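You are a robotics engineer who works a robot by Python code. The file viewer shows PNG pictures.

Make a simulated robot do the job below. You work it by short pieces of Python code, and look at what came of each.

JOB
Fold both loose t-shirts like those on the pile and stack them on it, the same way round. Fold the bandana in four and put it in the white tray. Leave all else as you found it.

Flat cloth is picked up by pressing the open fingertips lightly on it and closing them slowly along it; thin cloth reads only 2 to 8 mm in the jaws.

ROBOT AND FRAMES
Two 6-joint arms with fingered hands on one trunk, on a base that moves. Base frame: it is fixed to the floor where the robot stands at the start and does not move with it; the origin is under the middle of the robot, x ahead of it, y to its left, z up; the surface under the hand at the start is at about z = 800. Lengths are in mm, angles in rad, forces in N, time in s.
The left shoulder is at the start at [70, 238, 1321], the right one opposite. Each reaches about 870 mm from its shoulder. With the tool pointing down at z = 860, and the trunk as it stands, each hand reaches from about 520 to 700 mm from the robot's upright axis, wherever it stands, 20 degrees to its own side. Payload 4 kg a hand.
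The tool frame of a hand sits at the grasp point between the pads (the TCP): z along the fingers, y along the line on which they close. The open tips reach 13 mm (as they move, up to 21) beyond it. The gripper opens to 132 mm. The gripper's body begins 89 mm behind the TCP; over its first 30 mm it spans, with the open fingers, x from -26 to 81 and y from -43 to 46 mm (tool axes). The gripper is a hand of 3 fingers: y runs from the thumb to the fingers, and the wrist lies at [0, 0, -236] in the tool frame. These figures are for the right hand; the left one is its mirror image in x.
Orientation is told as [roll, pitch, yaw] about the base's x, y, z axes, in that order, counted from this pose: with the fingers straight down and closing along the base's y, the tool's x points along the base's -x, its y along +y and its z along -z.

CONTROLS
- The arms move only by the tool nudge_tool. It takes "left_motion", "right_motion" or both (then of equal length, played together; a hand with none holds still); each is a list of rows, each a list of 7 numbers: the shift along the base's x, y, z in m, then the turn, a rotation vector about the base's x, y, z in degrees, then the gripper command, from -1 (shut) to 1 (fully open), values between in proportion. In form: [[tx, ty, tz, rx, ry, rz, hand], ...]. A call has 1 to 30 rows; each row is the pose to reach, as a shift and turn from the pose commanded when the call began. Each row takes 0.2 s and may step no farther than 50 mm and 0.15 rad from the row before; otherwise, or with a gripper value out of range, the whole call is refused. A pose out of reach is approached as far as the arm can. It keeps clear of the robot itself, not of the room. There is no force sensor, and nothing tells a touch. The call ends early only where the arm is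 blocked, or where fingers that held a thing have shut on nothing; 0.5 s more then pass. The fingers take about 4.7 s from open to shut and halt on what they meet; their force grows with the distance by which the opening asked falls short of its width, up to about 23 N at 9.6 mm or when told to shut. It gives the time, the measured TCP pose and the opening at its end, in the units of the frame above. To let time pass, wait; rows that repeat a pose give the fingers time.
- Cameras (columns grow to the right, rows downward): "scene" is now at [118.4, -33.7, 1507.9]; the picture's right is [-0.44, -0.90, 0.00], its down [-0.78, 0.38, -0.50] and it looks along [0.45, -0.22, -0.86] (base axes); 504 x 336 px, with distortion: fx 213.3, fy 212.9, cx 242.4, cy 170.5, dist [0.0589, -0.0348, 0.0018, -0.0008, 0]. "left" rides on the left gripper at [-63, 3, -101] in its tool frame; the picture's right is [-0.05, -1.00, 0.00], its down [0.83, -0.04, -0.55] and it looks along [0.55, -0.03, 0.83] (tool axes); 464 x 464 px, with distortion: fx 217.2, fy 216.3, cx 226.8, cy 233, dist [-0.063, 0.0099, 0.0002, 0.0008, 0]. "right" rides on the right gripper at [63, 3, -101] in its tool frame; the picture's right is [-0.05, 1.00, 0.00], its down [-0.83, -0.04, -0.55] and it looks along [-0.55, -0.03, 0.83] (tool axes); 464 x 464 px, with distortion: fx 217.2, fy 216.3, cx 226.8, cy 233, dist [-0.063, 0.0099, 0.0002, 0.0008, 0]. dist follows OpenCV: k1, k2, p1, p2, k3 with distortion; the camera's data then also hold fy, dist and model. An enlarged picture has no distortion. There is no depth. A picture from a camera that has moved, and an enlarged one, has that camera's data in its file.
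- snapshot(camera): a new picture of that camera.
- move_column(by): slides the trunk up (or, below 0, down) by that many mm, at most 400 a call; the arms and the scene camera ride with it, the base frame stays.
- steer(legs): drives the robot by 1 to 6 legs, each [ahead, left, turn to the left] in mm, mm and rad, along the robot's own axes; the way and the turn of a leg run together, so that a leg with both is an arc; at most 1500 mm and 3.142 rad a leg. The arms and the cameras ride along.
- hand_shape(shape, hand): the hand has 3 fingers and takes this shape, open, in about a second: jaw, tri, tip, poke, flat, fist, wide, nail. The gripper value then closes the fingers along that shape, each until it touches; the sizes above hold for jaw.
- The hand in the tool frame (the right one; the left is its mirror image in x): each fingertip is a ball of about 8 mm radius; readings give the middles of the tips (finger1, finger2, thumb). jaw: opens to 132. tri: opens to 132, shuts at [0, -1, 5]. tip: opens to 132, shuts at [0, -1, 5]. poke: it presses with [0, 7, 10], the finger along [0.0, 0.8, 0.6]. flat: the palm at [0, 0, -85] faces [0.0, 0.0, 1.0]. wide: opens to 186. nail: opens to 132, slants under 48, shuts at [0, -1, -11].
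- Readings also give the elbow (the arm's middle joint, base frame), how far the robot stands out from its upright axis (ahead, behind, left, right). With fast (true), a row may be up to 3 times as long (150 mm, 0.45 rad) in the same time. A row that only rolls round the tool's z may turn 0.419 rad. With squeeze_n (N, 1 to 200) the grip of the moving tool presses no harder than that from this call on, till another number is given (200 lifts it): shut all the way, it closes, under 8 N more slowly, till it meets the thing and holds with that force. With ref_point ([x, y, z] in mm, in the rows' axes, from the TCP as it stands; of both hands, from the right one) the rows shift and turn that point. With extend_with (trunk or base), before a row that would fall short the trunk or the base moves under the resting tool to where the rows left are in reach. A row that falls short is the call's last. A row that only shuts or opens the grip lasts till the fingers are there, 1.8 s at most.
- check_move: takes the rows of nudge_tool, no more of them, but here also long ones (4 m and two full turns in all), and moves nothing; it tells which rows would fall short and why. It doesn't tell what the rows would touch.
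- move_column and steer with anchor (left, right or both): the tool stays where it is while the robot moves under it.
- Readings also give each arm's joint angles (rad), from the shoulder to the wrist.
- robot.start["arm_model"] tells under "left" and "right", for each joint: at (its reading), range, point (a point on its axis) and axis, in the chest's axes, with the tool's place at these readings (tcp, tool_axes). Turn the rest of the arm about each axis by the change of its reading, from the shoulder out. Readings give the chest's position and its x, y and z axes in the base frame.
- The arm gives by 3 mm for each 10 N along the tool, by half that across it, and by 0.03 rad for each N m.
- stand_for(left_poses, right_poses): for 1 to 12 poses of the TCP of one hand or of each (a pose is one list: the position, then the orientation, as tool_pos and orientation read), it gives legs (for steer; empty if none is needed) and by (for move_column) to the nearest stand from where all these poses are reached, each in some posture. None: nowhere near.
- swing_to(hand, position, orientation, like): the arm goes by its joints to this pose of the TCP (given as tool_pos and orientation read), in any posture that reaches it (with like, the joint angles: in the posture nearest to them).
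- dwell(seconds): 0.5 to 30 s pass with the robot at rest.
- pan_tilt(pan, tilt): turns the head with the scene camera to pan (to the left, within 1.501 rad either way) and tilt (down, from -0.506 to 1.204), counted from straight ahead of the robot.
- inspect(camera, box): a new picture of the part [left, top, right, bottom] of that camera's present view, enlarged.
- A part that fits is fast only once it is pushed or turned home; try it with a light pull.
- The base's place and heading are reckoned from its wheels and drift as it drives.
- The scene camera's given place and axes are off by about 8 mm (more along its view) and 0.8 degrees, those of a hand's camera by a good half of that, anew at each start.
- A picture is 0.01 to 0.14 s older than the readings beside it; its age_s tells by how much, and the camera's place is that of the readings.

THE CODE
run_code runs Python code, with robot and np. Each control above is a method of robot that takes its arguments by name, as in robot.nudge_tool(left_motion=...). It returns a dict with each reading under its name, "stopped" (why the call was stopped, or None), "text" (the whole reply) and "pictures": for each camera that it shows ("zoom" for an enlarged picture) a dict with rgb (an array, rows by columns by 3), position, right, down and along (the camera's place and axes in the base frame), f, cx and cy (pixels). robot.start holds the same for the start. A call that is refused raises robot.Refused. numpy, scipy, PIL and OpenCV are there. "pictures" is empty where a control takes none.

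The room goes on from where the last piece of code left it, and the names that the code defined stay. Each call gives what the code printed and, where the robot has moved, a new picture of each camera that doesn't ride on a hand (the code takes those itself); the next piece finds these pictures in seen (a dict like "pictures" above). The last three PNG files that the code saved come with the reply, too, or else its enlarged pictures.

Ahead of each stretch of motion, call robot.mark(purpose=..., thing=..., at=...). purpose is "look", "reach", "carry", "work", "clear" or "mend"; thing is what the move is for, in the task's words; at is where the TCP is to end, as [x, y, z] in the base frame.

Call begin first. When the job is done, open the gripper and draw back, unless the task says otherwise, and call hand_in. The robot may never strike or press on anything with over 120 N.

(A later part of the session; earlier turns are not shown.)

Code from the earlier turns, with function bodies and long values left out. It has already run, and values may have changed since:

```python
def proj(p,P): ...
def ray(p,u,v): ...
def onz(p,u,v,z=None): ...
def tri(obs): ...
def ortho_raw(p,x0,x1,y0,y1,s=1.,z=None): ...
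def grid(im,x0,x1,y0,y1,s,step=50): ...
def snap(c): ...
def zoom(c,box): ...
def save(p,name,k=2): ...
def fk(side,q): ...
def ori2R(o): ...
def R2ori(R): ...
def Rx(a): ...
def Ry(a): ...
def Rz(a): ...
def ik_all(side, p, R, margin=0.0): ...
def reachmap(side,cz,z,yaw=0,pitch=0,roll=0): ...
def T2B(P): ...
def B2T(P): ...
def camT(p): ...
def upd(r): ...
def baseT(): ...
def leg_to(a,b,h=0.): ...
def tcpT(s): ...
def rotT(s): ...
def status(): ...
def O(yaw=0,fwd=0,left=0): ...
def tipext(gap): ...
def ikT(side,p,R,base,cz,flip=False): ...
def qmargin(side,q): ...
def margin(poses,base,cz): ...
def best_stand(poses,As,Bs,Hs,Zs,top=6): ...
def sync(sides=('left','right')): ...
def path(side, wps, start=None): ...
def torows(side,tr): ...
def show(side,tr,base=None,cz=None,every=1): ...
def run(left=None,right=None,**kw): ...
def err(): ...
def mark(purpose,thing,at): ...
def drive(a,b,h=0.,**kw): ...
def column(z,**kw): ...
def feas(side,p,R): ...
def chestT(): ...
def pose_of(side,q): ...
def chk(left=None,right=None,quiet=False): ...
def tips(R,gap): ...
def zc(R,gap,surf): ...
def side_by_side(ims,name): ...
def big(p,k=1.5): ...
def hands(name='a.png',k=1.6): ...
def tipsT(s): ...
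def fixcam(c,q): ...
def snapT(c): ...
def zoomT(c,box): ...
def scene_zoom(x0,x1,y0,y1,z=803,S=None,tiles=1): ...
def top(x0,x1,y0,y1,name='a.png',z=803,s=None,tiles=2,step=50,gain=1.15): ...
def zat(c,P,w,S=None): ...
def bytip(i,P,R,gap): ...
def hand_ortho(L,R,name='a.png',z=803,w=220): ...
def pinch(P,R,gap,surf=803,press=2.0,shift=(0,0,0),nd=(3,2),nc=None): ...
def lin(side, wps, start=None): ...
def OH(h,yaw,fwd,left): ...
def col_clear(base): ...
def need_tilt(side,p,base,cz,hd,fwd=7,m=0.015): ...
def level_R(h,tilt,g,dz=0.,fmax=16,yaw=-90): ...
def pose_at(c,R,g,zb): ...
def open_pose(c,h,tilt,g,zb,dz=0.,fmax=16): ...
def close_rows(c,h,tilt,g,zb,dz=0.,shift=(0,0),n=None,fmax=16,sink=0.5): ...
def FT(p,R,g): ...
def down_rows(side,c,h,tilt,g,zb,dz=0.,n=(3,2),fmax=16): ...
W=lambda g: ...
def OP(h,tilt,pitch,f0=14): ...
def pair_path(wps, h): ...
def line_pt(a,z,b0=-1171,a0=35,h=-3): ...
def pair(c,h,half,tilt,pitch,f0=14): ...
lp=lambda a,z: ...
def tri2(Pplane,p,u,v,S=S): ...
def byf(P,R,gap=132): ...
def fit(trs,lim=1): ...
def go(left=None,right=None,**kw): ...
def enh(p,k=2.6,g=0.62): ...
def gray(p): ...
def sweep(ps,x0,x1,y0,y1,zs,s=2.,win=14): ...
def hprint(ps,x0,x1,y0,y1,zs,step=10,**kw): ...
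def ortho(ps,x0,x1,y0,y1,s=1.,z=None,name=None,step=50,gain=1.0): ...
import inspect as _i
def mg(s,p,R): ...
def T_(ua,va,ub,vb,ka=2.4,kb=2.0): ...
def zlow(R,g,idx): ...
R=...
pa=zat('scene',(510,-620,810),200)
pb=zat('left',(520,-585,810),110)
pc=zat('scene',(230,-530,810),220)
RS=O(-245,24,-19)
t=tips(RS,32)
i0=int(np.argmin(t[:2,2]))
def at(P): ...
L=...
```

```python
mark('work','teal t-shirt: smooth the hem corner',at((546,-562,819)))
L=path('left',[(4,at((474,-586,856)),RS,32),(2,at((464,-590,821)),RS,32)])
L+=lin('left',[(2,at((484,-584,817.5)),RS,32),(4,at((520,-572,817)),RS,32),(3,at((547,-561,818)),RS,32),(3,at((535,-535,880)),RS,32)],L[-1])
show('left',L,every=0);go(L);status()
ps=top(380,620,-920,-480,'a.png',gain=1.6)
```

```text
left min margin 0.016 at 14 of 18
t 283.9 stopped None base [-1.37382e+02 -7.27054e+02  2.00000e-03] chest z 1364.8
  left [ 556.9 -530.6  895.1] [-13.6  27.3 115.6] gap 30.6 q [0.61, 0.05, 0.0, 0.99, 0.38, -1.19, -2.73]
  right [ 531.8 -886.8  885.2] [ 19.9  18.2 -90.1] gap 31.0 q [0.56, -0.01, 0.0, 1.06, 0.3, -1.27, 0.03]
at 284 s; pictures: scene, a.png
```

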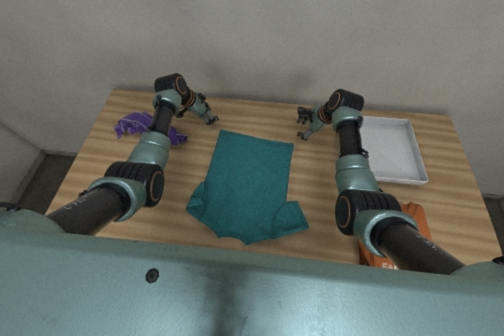

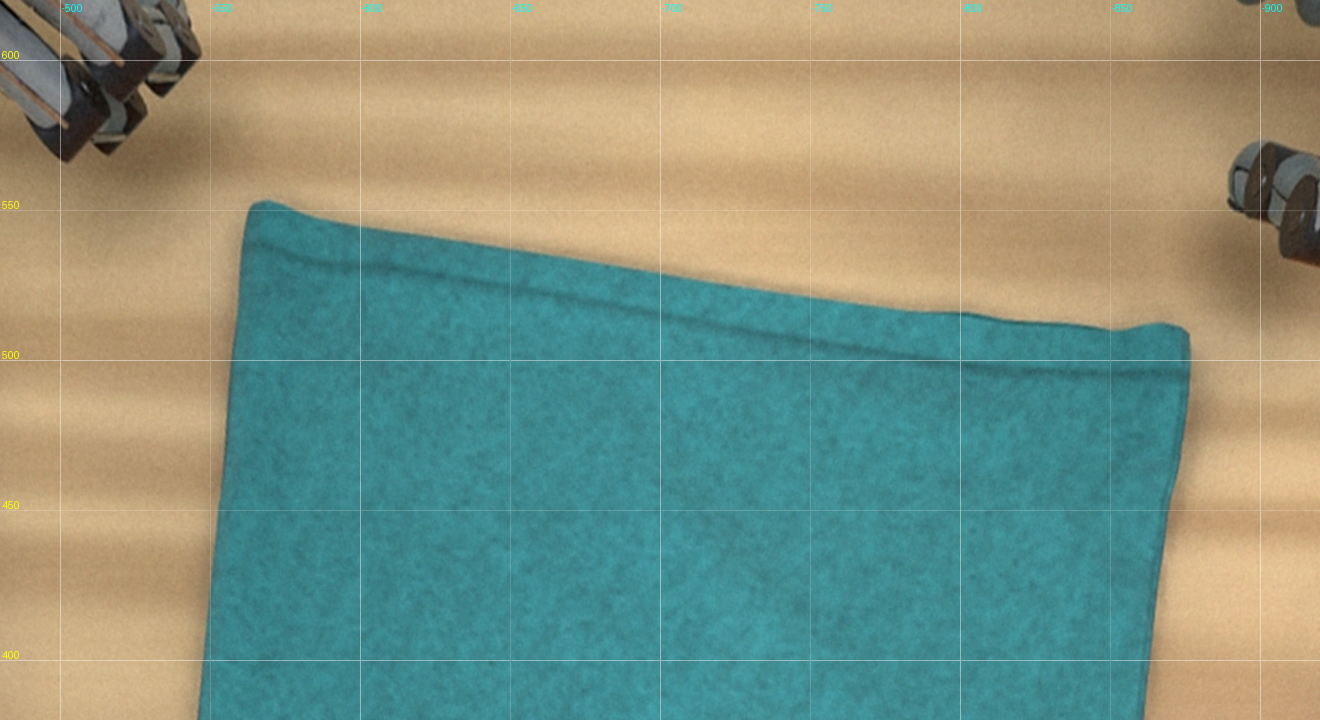

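```python
HS=-6.5;OS=np.array([92.,-672.])
def SF(u,v,z=803.): 
    p=Rz(np.radians(HS))@np.array([u,v,0.]);return np.array([OS[0]+p[0],OS[1]+p[1],z])
def toS(P): 
    d=Rz(np.radians(-HS))@np.array([P[0]-OS[0],P[1]-OS[1],0.]);return np.array([d[0],d[1],P[2] if len(P)>2 else 0]).round(1)
for P in ((549,-563),(508,-877),(252,-850),(290,-538),(259,-888),(167,-927),(212,-551),(185,-492),(297,-532),(115,-808),(152,-548)):print(P,toS(P))
def mS(s,u,v,z,R,bu,bv,cz=1365): 
    B=SF(bu,bv);return round(float(qmargin(s,ikT(s,SF(u,v,z),R,(B[0],B[1],np.radians(HS)),cz))),2)
for bu in (-200,-230):
  for bv in (-170,-200):
    print(bu,bv,'slv start',[(f,l,mS('left',110,150,826,OH(HS,-90,f,l),bu,bv)) for f in (0,-8) for l in (0,)],
     'end',[(f,l,mS('left',115,-45,830,OH(HS,-90,f,l),bu,bv)) for f in (0,-8) for l in (-20,-30)],
     'hem',[(f,mS('left',415,128,815,OH(HS,-180,f,0),bu,bv)) for f in (5,15,25)],[(l,mS('left',415,10,822,OH(HS,-180,15,l),bu,bv)) for l in (-5,-15)])
```

```text
(549, -563) [441.7 160.    0. ]
(508, -877) [ 436.5 -156.6    0. ]
(252, -850) [ 179.1 -158.7    0. ]
(290, -538) [181.6 155.6   0. ]
(259, -888) [ 190.4 -195.7    0. ]
(167, -927) [ 103.4 -244.9    0. ]
(212, -551) [105.5 133.8   0. ]
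(185, -492) [ 72.  189.4   0. ]
(297, -532) [187.8 162.3   0. ]
(115, -808) [  38.2 -132.5    0. ]
(152, -548) [ 45.6 130.    0. ]
-200 -170 slv start [(0, 0, 0.32), (-8, 0, 0.22)] end [(0, -20, 0.03), (0, -30, 0.19), (-8, -20, 0.04), (-8, -30, 0.18)] hem [(5, 0.21), (15, 0.29), (25, 0.3)] [(-5, 0.09), (-15, 0.17)]
-200 -200 slv start [(0, 0, 0.33), (-8, 0, 0.27)] end [(0, -20, 0.16), (0, -30, 0.32), (-8, -20, 0.16), (-8, -30, 0.28)] hem [(5, 0.18), (15, 0.34), (25, 0.36)] [(-5, 0.15), (-15, 0.23)]
-230 -170 slv start [(0, 0, 0.36), (-8, 0, 0.2)] end [(0, -20, 0.04), (0, -30, 0.19), (-8, -20, 0.05), (-8, -30, 0.18)] hem [(5, -1.0), (15, 0.25), (25, 0.29)] [(-5, 0.1), (-15, 0.17)]
-230 -200 slv start [(0, 0, 0.38), (-8, 0, 0.24)] end [(0, -20, 0.16), (0, -30, 0.3), (-8, -20, 0.16), (-8, -30, 0.26)] hem [(5, -1.0), (15, 0.22), (25, 0.34)] [(-5, 0.16), (-15, 0.22)]
at 284 s; pictures: none, as the robot has not moved
```

```python
mark('reach','teal t-shirt: left sleeve',SF(112,150,826))
B=SF(-205,-200);drive(B[0],B[1],np.radians(HS));status()
RA=OH(HS,-90,-2,0)
L=path('left',[(7,SF(290,90,935),OH(HS,-170,10,-8),36),(7,SF(118,158,900),RA,38)])
show('left',L,every=0);go(L);status()
pa=zat('scene',SF(130,150,815),260);enh(pa,2.4,0.9).save('a.png')
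pb=zat('left',SF(130,150,815),200);enh(pb,2,0.9).save('b.png')
```

```text
t 285.7 stopped None base [-1.37266e+02 -8.46630e+02 -1.15000e-01] chest z 1364.8
  left [ 577.1 -733.3  895.2] [-13.6  27.3 109.1] gap 30.6 q [0.62, 0.05, 0.0, 0.99, 0.38, -1.19, -2.73]
  right [  511.4 -1084.2   885.1] [ 19.9  18.2 -96.7] gap 31.0 q [0.56, -0.01, 0.0, 1.06, 0.3, -1.27, 0.03]
left min margin 0.192 at 9 of 14
t 290.6 stopped None base [-1.37290e+02 -8.46533e+02 -1.13000e-01] chest z 1364.8
  left [ 226.9 -527.7  900.1] [ -1.9   0.  -96.6] gap 35.3 q [-0.3, 0.7, 0.0, 2.12, 0.67, -1.73, 0.34]
  right [  511.6 -1082.7   885.5] [ 19.9  18.1 -96.7] gap 31.0 q [0.57, -0.01, 0.0, 1.05, 0.3, -1.27, 0.02]
at 291 s; pictures: scene, a.png, b.png
```

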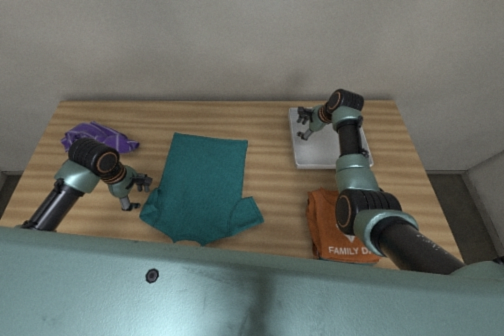

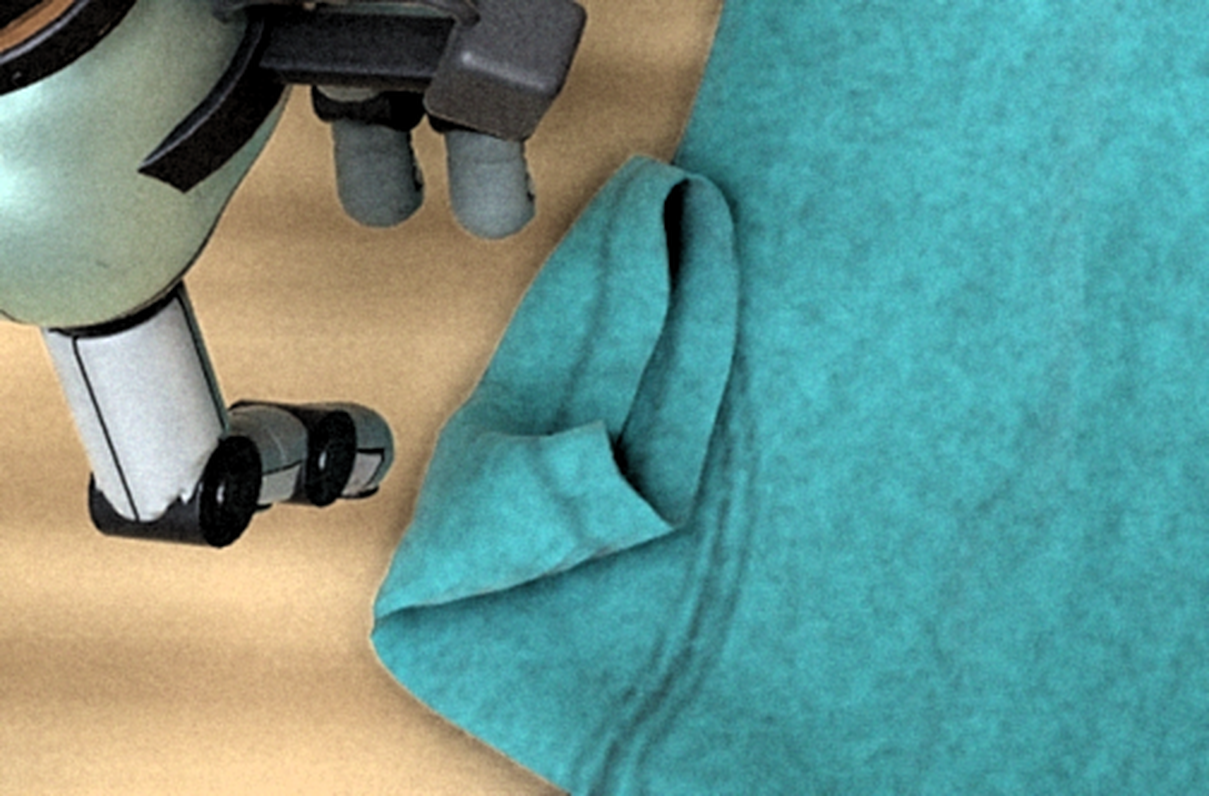

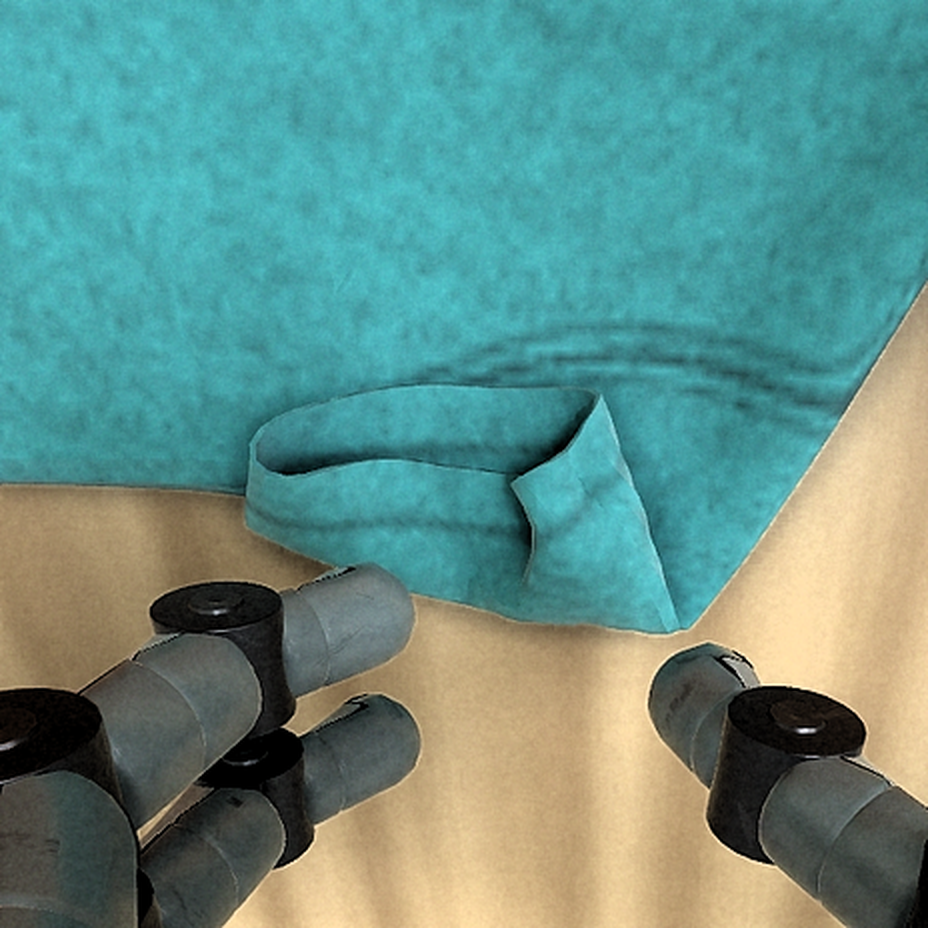

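```python
for n,a in (('corner',(682,527,601,394)),('ridge',(601,420,513,484)),('fold',(374,622,682,630)),('underarm',(690,176,250,445)),('ridge base',(475,436,526,585)),('seam mid',(585,557,635,492))):
    X,e=T_(*a);print(n,X,toS(X),e)
ps=top(60,600,-1000,-440,'a.png',gain=1.6)
```

```text
corner [ 208.9 -556.5  810. ] [103.1 128.  810. ] [5.2 5.9]
ridge [ 229.4 -540.8  821.8] [121.7 145.9 821.8] [3.5 3.9]
fold [ 188.8 -498.6  815.1] [ 76.5 183.2 815.1] [2.4 2.3]
underarm [ 285.3 -551.5  820.8] [178.4 141.6 820.8] [1.6 2.1]
ridge base [ 227.9 -514.3  818.3] [117.2 172.1 818.3] [0.7 0.8]
seam mid [ 201.8 -536.9  813.8] [ 93.8 146.7 813.8] [8.2 8.5]
at 291 s; pictures: a.png
```

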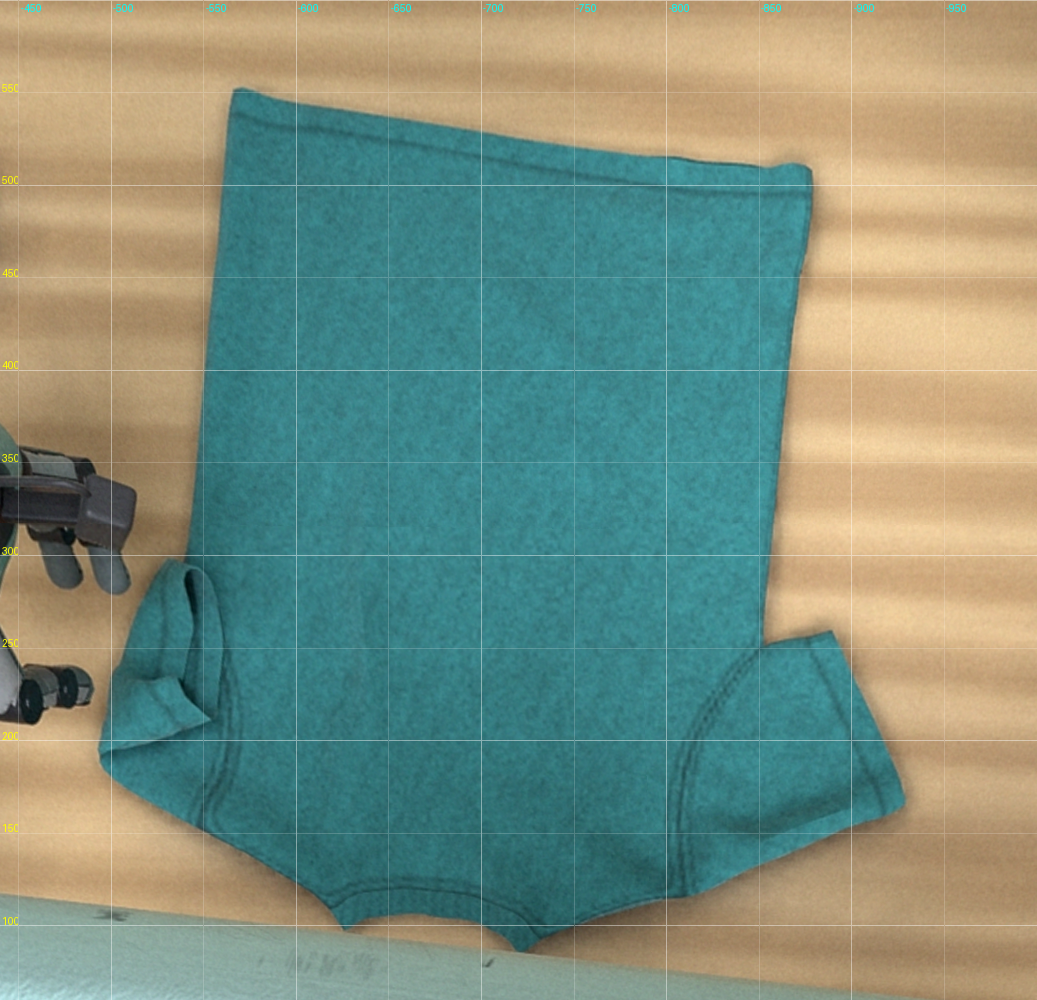

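```python
c=SF(108,150)
p,R0,g=open_pose(c,HS,0,44,806)
print(p,toS(p))
L=lin('left',[(3,p+[0,0,22],R0,44),(3,p,R0,44)])
L+=close_rows(c,HS,0,44,806,sink=0.)
show('left',L,every=0);go(L);status();err()
pb=zat('left',tcpT('left'),160);enh(pb,1.8,0.9).save('b.png')
pa=zat('scene',SF(130,150,815),260);enh(pa,2,0.9).save('a.png')
```

```text
[ 216.03045595 -541.19984394  818.50759107] [108.4 144.  818.5]
left min margin 0.270 at 0 of 18
t 294.7 stopped None base [-1.37290e+02 -8.46533e+02 -1.13000e-01] chest z 1364.8
  left [ 215.4 -541.1  819.1] [  2.7   0.1 -96.6] gap 3.6 q [-0.39, 0.48, 0.0, 1.98, 0.43, -1.5, 0.18]
  right [  511.5 -1082.8   885.4] [ 19.9  18.1 -96.7] gap 31.0 q [0.57, -0.01, 0.0, 1.05, 0.3, -1.27, 0.02]
  left meas-cmd [-0.4  0.1  0.6] tips [[-12.1, 4.0, 3.1], [12.3, 5.1, 2.9], [-0.1, -3.9, 1.0]] gap 3.6
  right meas-cmd [0.1 1.4 0.3] tips [[12.4, 24.1, 4.6], [-12.4, 24.1, 5.3], [0.2, -24.7, 4.0]] gap 31.0
at 295 s; pictures: scene, b.png, a.png
```

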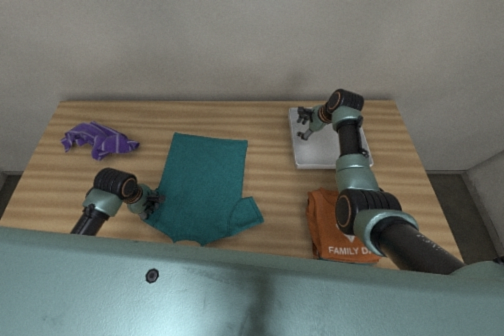

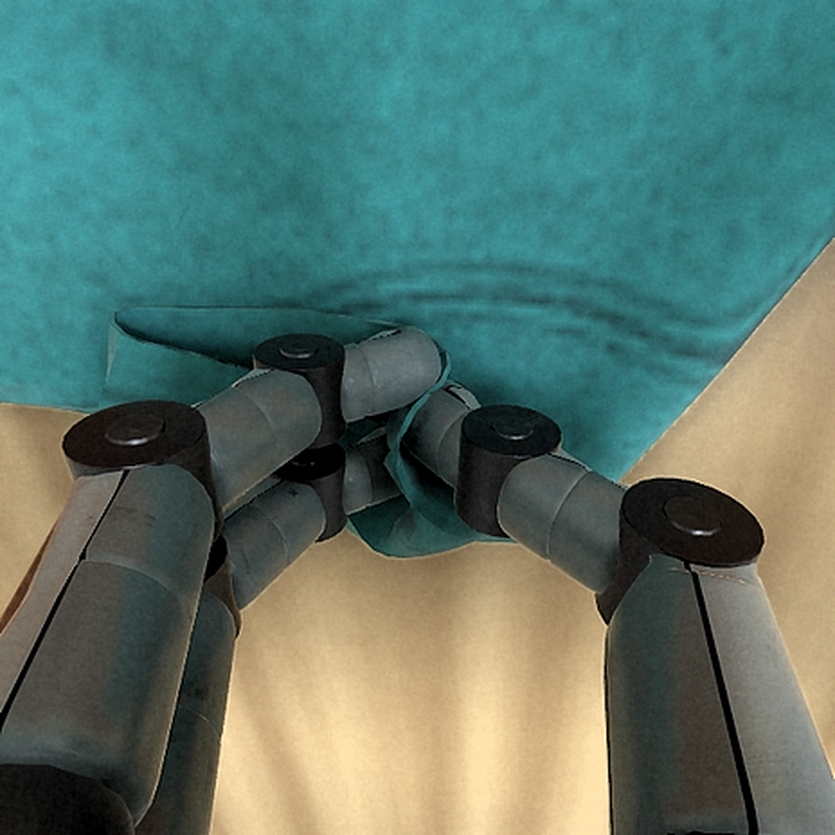

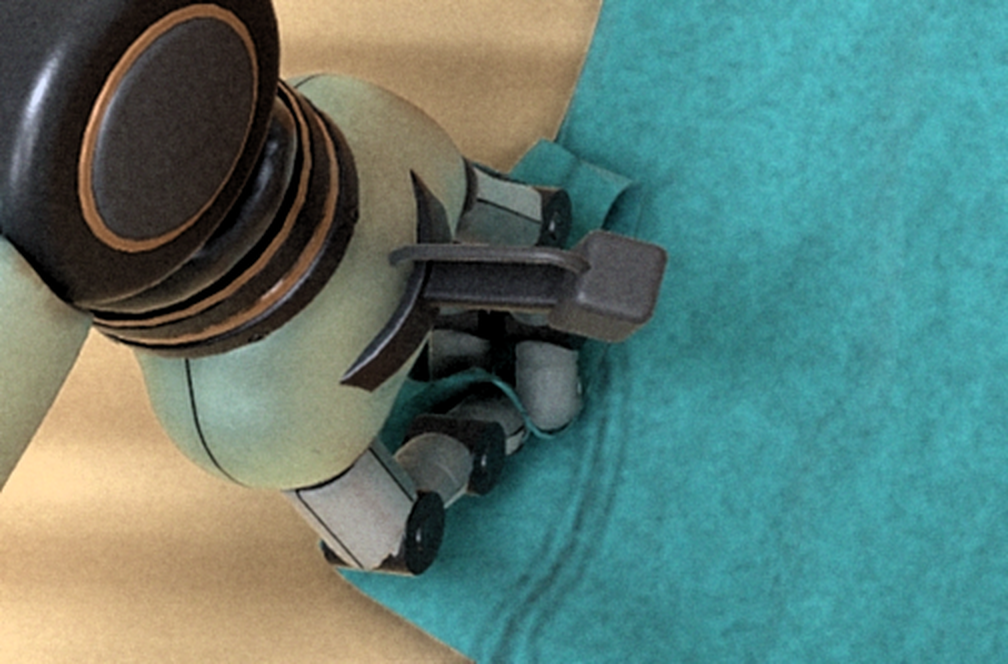

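```python
mark('work','teal t-shirt: fold left side in',SF(112,-43,826))
L=path('left',[(3,SF(109,128,846),OH(HS,-90,2,-3),0),(3,SF(111,80,866),OH(HS,-90,2,-10),0),(3,SF(112,25,862),OH(HS,-90,2,-16),0)])
show('left',L,every=0);go(L);status()
ps=top(60,600,-1000,-440,'a.png',gain=1.6)
enh(snapT('left'),1.8,0.9).save('b.png')
```

```text
left min margin 0.252 at 6 of 9
t 297.1 stopped None base [-1.37290e+02 -8.46533e+02 -1.13000e-01] chest z 1364.8
  left [ 205.8 -659.8  863.2] [  2.1 -15.8 -96.5] gap 0.0 q [-0.35, 0.26, 0.0, 2.11, 0.52, -1.67, 0.18]
  right [  511.5 -1082.7   885.4] [ 19.9  18.1 -96.6] gap 31.0 q [0.57, -0.01, 0.0, 1.05, 0.3, -1.27, 0.02]
at 297 s; pictures: scene, a.png, b.png
```

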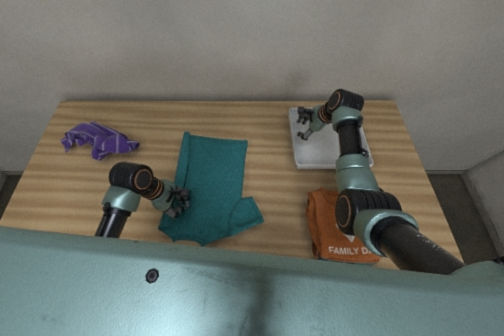

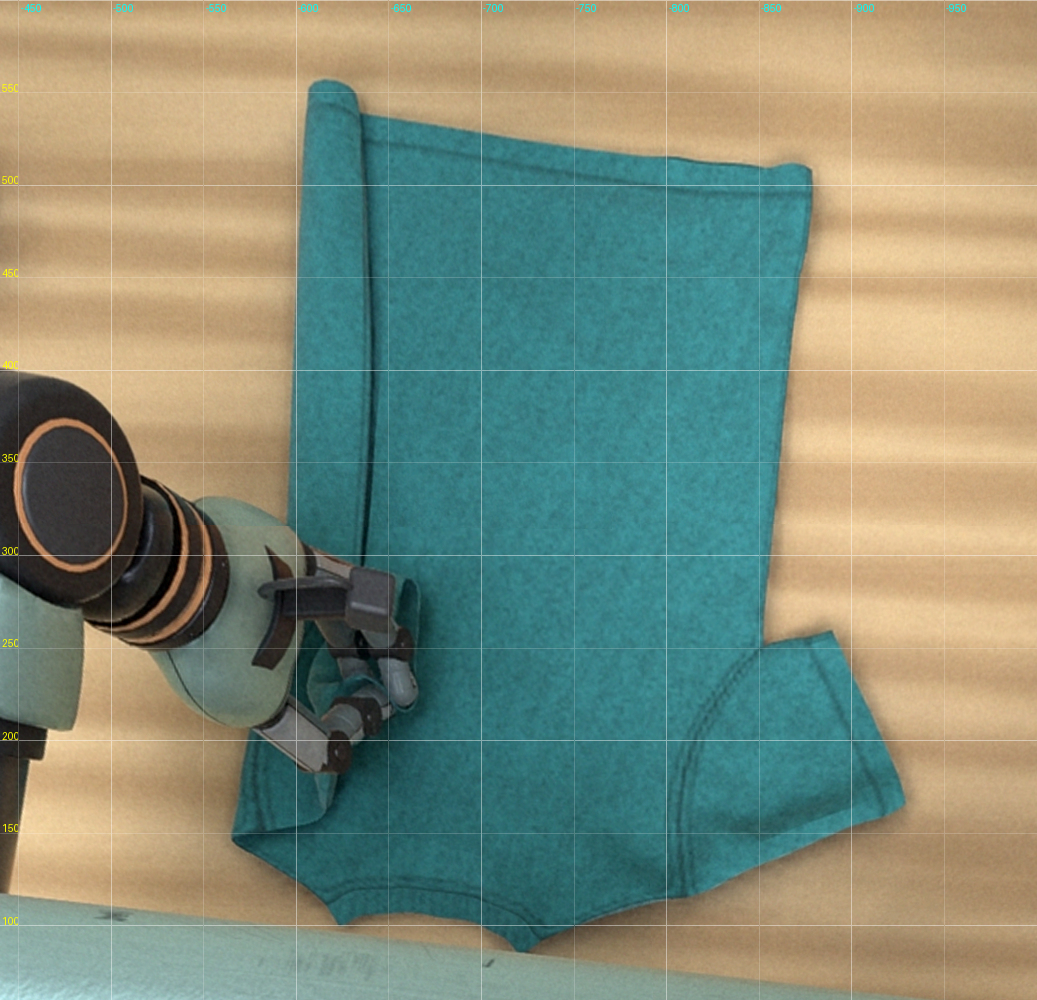

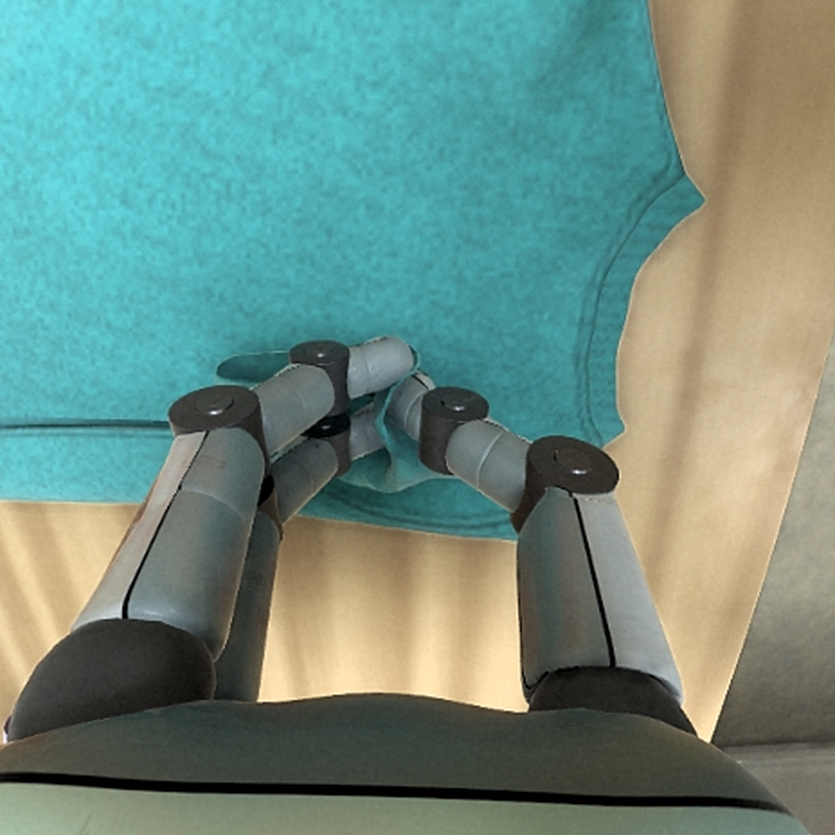

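```python
L=path('left',[(3,SF(112,-12,852),OH(HS,-90,2,-20),0),(3,SF(112,-36,829),OH(HS,-90,2,-22),0)])
show('left',L,every=0);go(L);status()
def topS(u0,u1,v0,v1,name='a.png',z=806,gain=1.6,s=2.0,step=50):
    cs=np.array([SF(u,v) for u in(u0,u1) for v in (v0,v1)])
    ps=scene_zoom(cs[:,0].min(),cs[:,0].max(),cs[:,1].min(),cs[:,1].max(),z,tiles=2)
    out=None
    U,V=np.meshgrid(u1-np.arange(int((u1-u0)*s))/s,v1-np.arange(int((v1-v0)*s))/s,indexing='ij')
    c,sn=np.cos(np.radians(HS)),np.sin(np.radians(HS))
    P=np.stack([OS[0]+c*U-sn*V,OS[1]+sn*U+c*V,np.full(U.shape,float(z))],-1).reshape(-1,3)
    import cv2
    for p in ps:
        uv=np.asarray(proj(p,P)).reshape(U.shape+(2,)).astype(np.float32);h,w=p['rgb'].shape[:2]
        im=cv2.remap(p['rgb'],uv[...,0],uv[...,1],cv2.INTER_CUBIC).astype(float);m=(uv[...,0]>=1)&(uv[...,0]<w-2)&(uv[...,1]>=1)&(uv[...,1]<h-2)
        if out is None: out=im*m[...,None];base=out.copy()
        else:
            mm=m&(base.sum(-1)>0)
            if mm.sum()>50: out[m]=im[m]*(base[mm].mean(0)/np.maximum(im[mm].mean(0),1))
    I=grid(np.clip(out*gain,0,255).astype(np.uint8),u0,u1,v0,v1,s,step);I.save(name);return ps
_=topS(-20,480,-280,200)
```

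```text
left min margin 0.231 at 5 of 6
t 299.5 stopped None base [-1.37290e+02 -8.46533e+02 -1.13000e-01] chest z 1364.8
  left [ 199.1 -719.4  829.1] [  1.9 -21.7 -96.5] gap 0.0 q [-0.34, 0.05, 0.0, 2.0, 0.43, -1.61, 0.05]
  right [  511.5 -1083.2   885.3] [ 19.9  18.2 -96.7] gap 31.0 q [0.57, -0.01, 0.0, 1.05, 0.3, -1.27, 0.02]
at 300 s; pictures: scene, a.png
```

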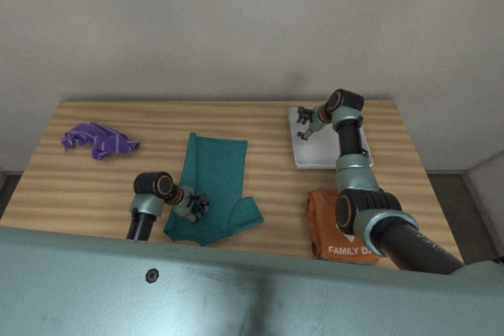

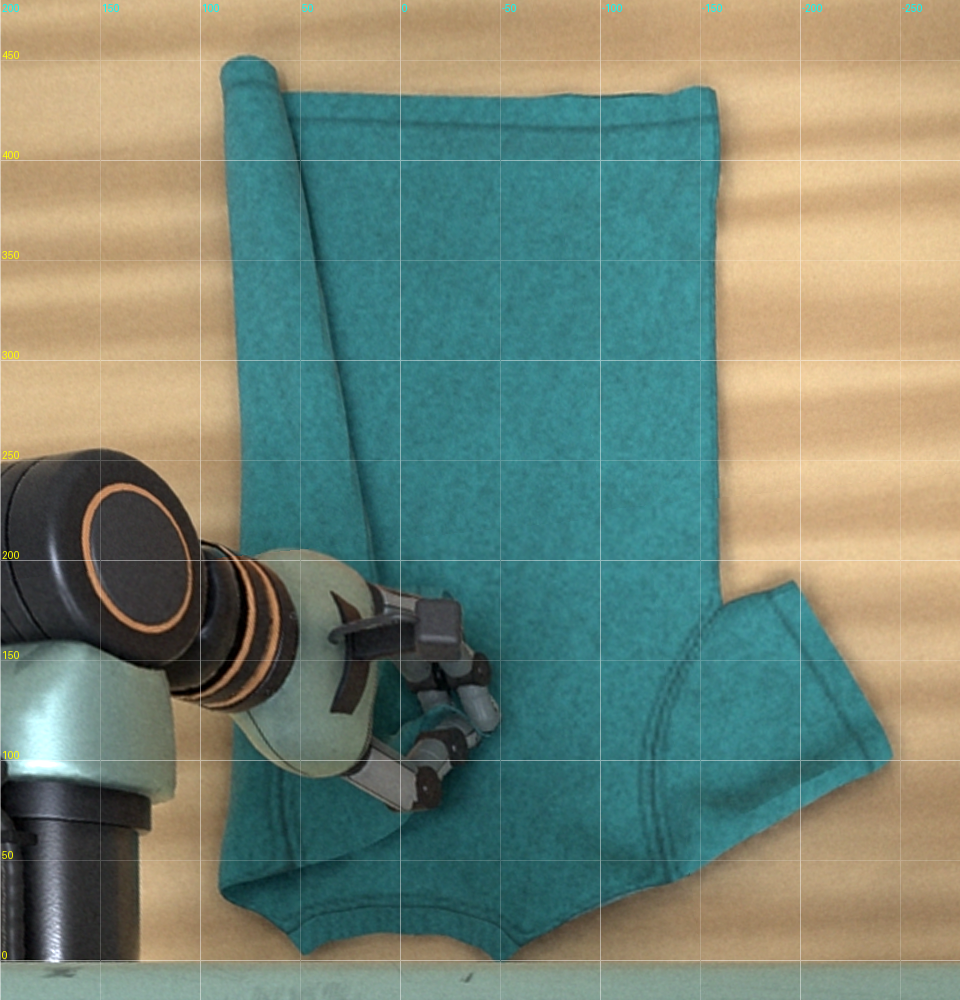

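```python
mark('clear','teal t-shirt sleeve',SF(120,-30,880))
RR=OH(HS,-90,2,-20)
L=lin('left',[(2,SF(112,-38,826),RR,0),(7,SF(114,-40,826),RR,44),(3,SF(120,-30,875),RR,44)])
go(L)
mark('reach','teal t-shirt: left hem corner',SF(420,62,825))
RH=OH(HS,0,8,-3)
L=path('left',[(6,SF(290,30,915),OH(HS,-45,6,-10),40),(6,SF(440,75,890),RH,36)])
show('left',L,every=0);go(L);status()
_=topS(-20,480,-200,200)
pb=zat('left',SF(420,65,815),170);enh(pb,2,0.9).save('b.png')
pa=zat('scene',SF(400,50,815),220);enh(pa,2.4,0.9).save('c.png')
```

```text
left min margin 0.176 at 4 of 12
t 306.9 stopped None base [-1.37290e+02 -8.46533e+02 -1.13000e-01] chest z 1364.8
  left [ 537.9 -646.4  890.5] [-3.3 -7.9 -5.9] gap 36.7 q [0.68, 0.09, 0.0, 0.96, 0.13, -1.5, 1.52]
  right [  511.3 -1083.    885.5] [ 19.9  18.1 -96.6] gap 31.0 q [0.56, -0.01, 0.0, 1.06, 0.3, -1.27, 0.03]
at 307 s; pictures: scene, a.png, b.png, c.png
```

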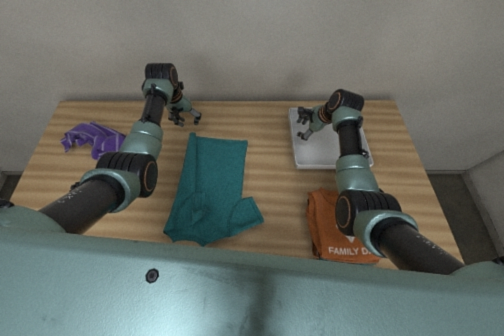

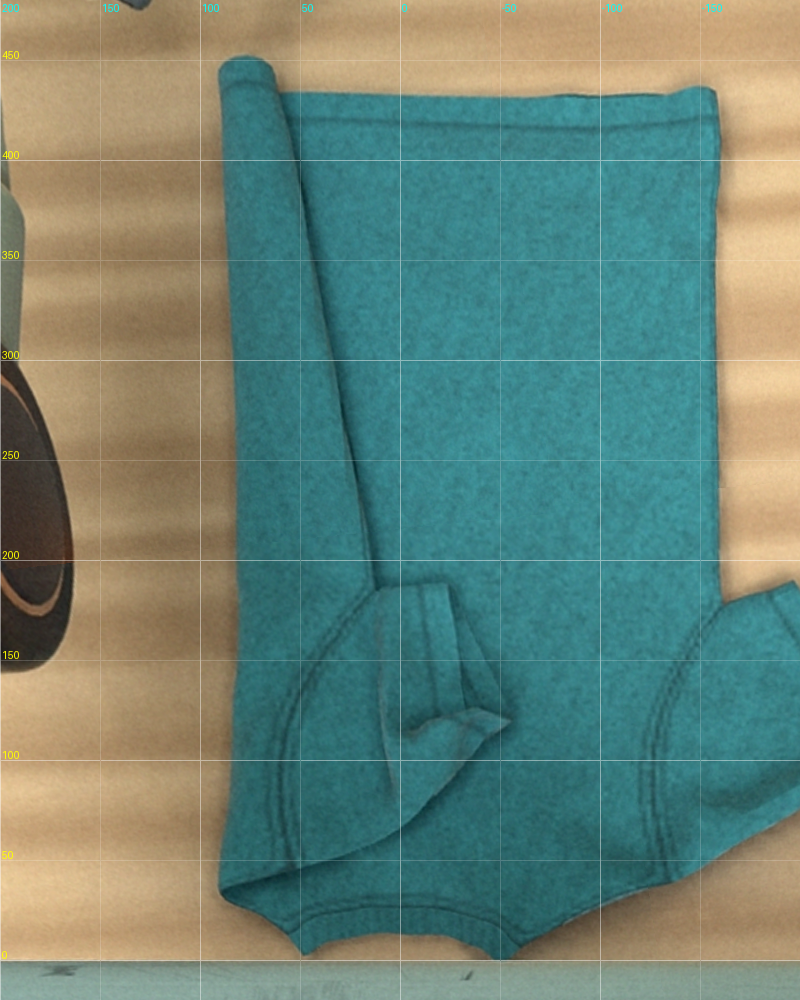

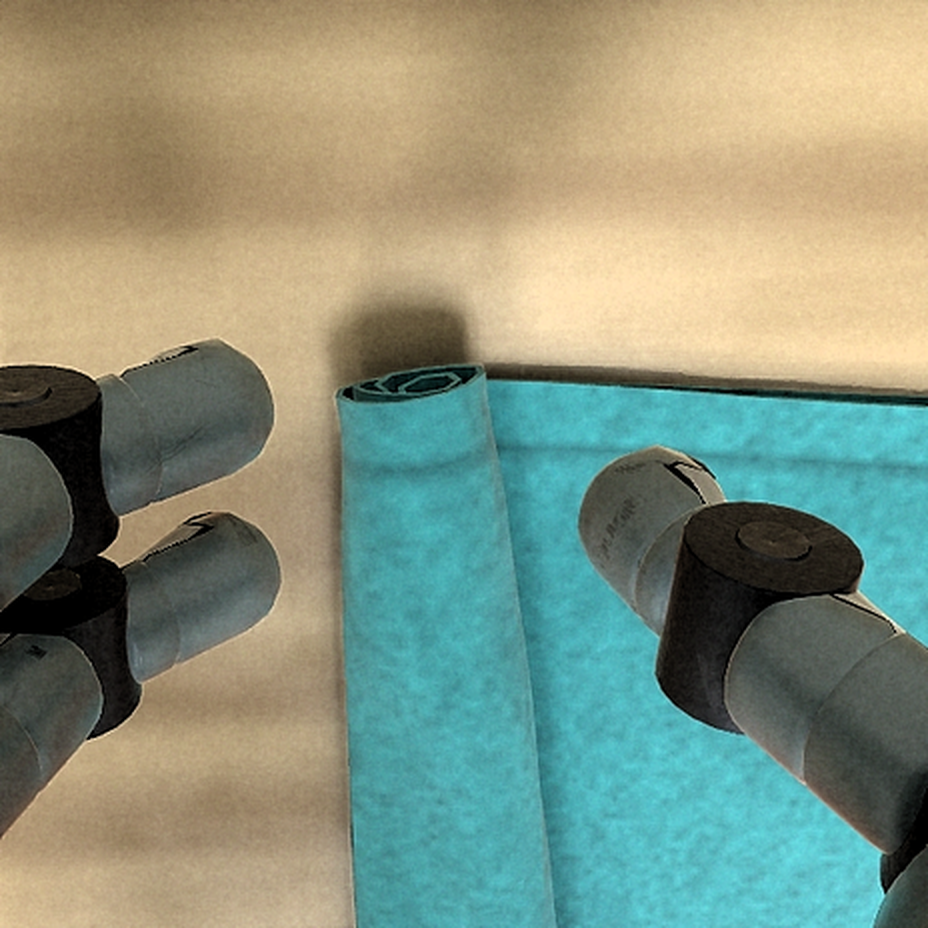

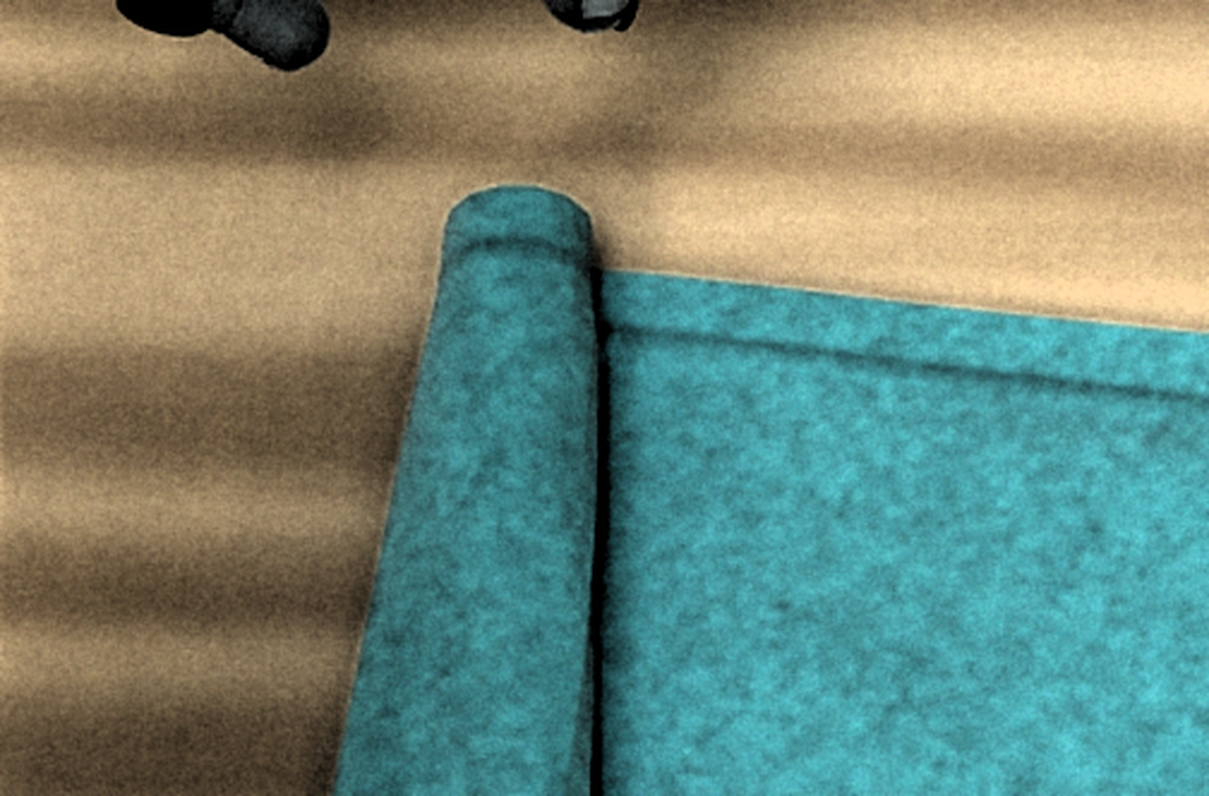

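```python
RH=OH(HS,0,2,-1)
def pose_mid(c,R,g,zb):
    t=tips(R,g);F=t[:2].mean(0);T=t[2];m=(F+T)/2
    return np.array([c[0]-m[0],c[1]-m[1],zb+8-t[:,2].min()])
print(tips(RH,26).round(1))
p=pose_mid(SF(335,50),RH,26,806)
L=path('left',[(5,p+[0,0,34],RH,26)])+lin('left',[(2,p+[0,0,10],RH,26),(2,p,RH,26)],(p+[0,0,34],RH,26))
go(L);err()
pb=zat('left',tcpT('left'),130);enh(pb,1.6,0.9).save('b.png')
q=pose_mid(SF(335,45),RH,3,806)
go(lin('left',[(6,q,RH,0),(1,None,None,0)]));status();err()
pb=zat('left',tcpT('left'),130);enh(pb,1.6,0.9).save('c.png')
```

```text
[[ -9.4  22.1  -5.8]
 [ 14.5  19.4  -4.9]
 [ -2.4 -21.9  -3.6]]
  left meas-cmd [0.6 0.4 0.3] tips [[-11.5, 21.0, 5.0], [11.8, 20.5, 5.1], [-0.2, -22.3, 4.5]] gap 25.9
  right meas-cmd [0.1 0.9 0. ] tips [[12.4, 24.1, 4.6], [-12.4, 24.1, 5.3], [0.2, -24.7, 4.0]] gap 31.0
t 311.9 stopped None base [-1.37290e+02 -8.46533e+02 -1.13000e-01] chest z 1364.8
  left [ 429.8 -663.7  820.2] [-0.9 -2.  -6.5] gap 7.9 q [0.37, 0.02, 0.0, 1.24, 0.03, -1.57, 1.56]
  right [  511.6 -1083.2   885.3] [ 19.9  18.2 -96.7] gap 31.0 q [0.57, -0.01, 0.0, 1.06, 0.3, -1.27, 0.03]
  left meas-cmd [-0.   0.9  0.6] tips [[-11.9, 7.3, 3.2], [12.1, 7.7, 2.7], [0.1, -5.5, 1.3]] gap 7.9
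  right meas-cmd [0.2 1.  0.2] tips [[12.4, 24.1, 4.6], [-12.4, 24.1, 5.3], [0.2, -24.7, 4.0]] gap 31.0
at 312 s; pictures: scene, b.png, c.png
```

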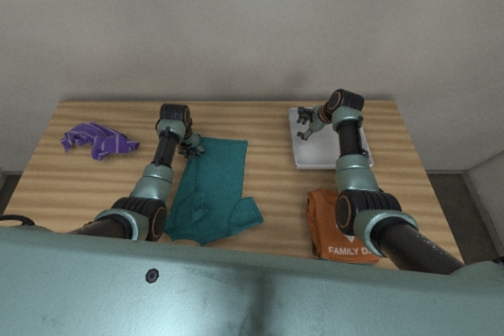

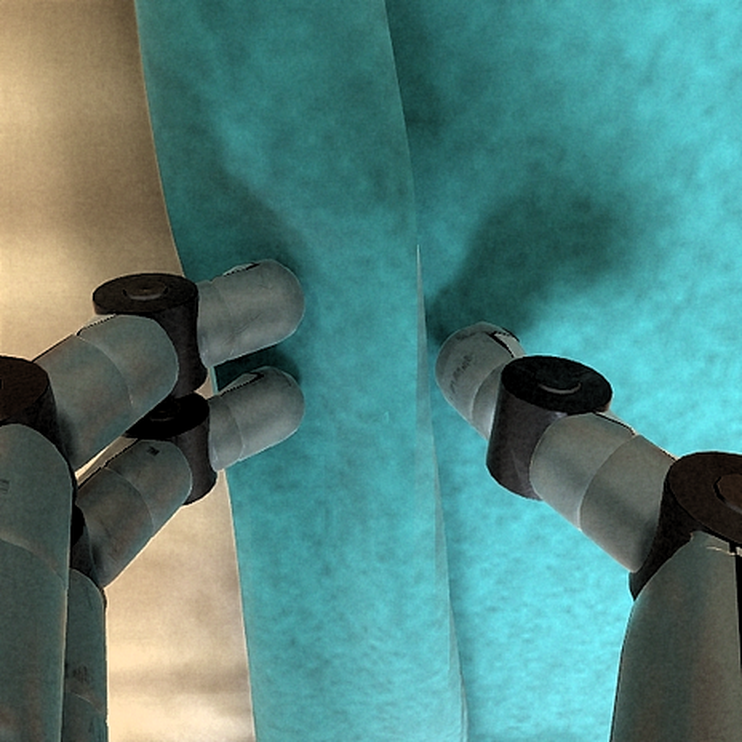

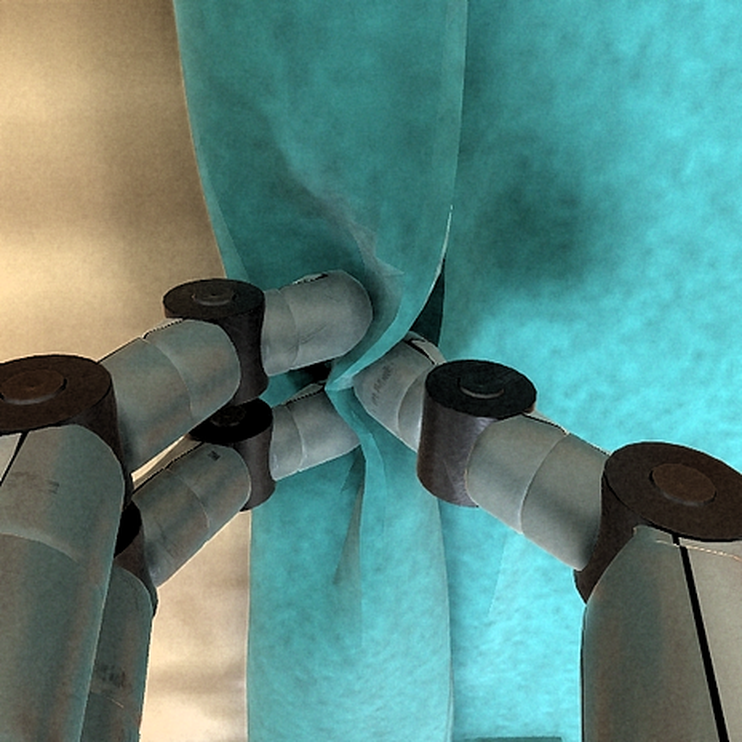

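```python
mark('work','teal t-shirt: unroll the left flap',SF(335,26,822))
go(path('left',[(3,SF(334,46,838),RH,0),(2,SF(333,46,852),RH,0)]));status()
_=topS(-20,480,-200,200)
enh(snapT('left'),2,0.9).save('b.png')
```

```text
t 313.2 stopped None base [-1.37290e+02 -8.46533e+02 -1.13000e-01] chest z 1364.8
  left [ 428.4 -663.1  852.3] [-0.9 -2.  -6.5] gap 7.9 q [0.36, 0.02, 0.0, 1.35, 0.04, -1.67, 1.56]
  right [  511.5 -1083.2   885.3] [ 19.9  18.2 -96.7] gap 31.0 q [0.57, -0.01, 0.0, 1.06, 0.3, -1.27, 0.03]
at 313 s; pictures: scene, a.png, b.png
```

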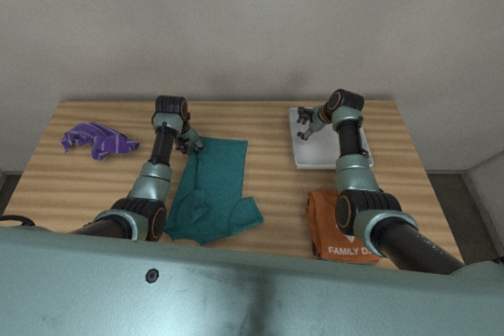

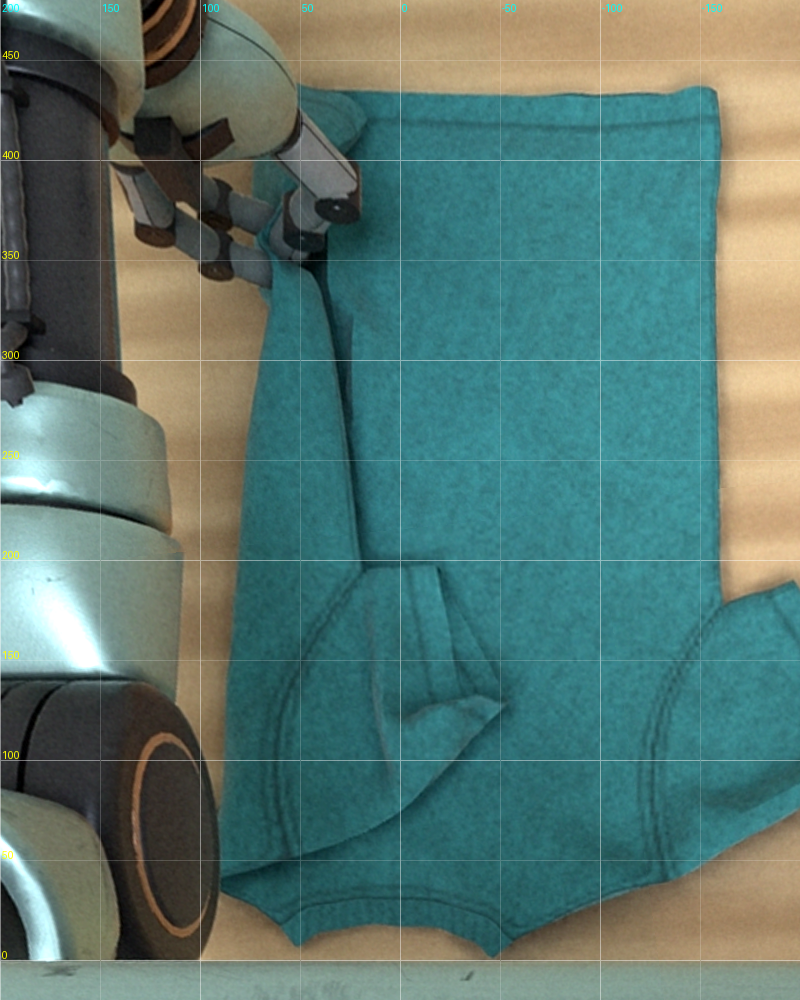

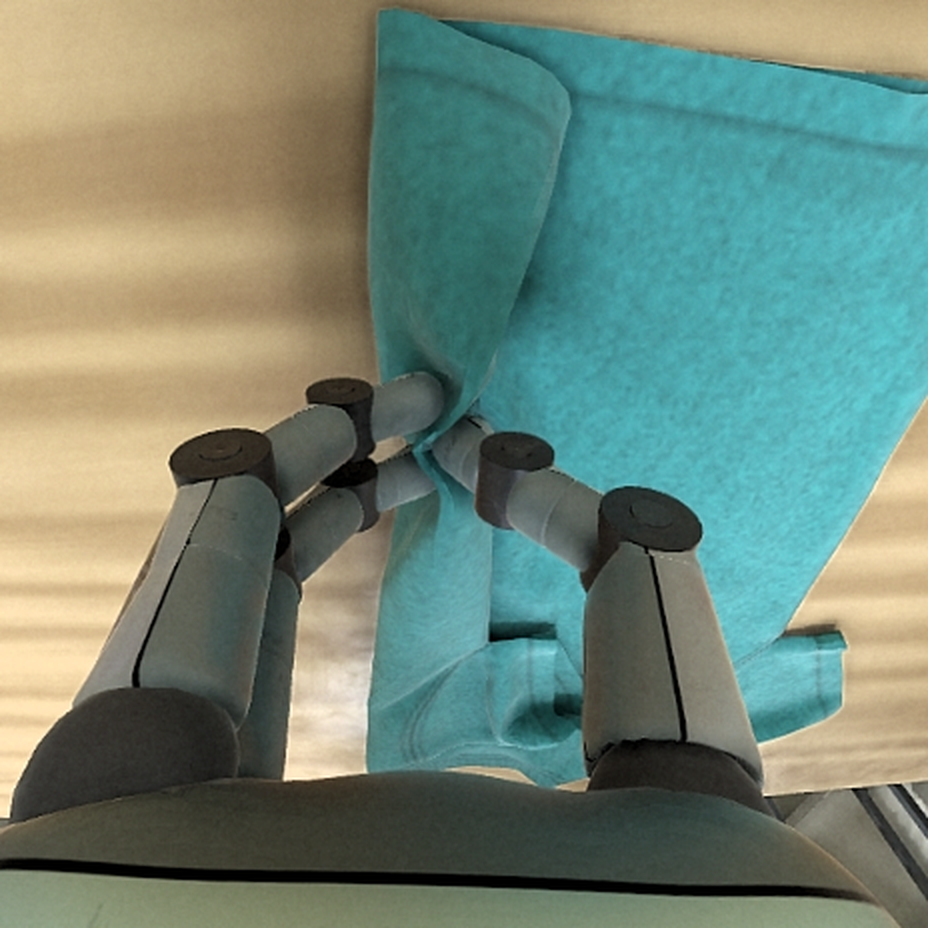

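```python
L=lin('left',[(4,SF(334,44,822),RH,0),(7,SF(334,40,821.5),RH,40),(3,SF(334,42,885),RH,40)])
go(L);status()
_=topS(-20,480,-280,200)
enh(snapT('left'),2,0.9).save('b.png')
```

```text
t 318.1 stopped None base [-1.37290e+02 -8.46533e+02 -1.13000e-01] chest z 1364.8
  left [ 428.6 -667.8  885.1] [-0.9 -2.  -6.5] gap 40.0 q [0.37, 0.01, 0.0, 1.44, 0.03, -1.77, 1.57]
  right [  511.6 -1083.2   885.2] [ 19.9  18.2 -96.7] gap 31.0 q [0.57, -0.01, 0.0, 1.06, 0.3, -1.27, 0.03]
at 318 s; pictures: scene, a.png, b.png
```

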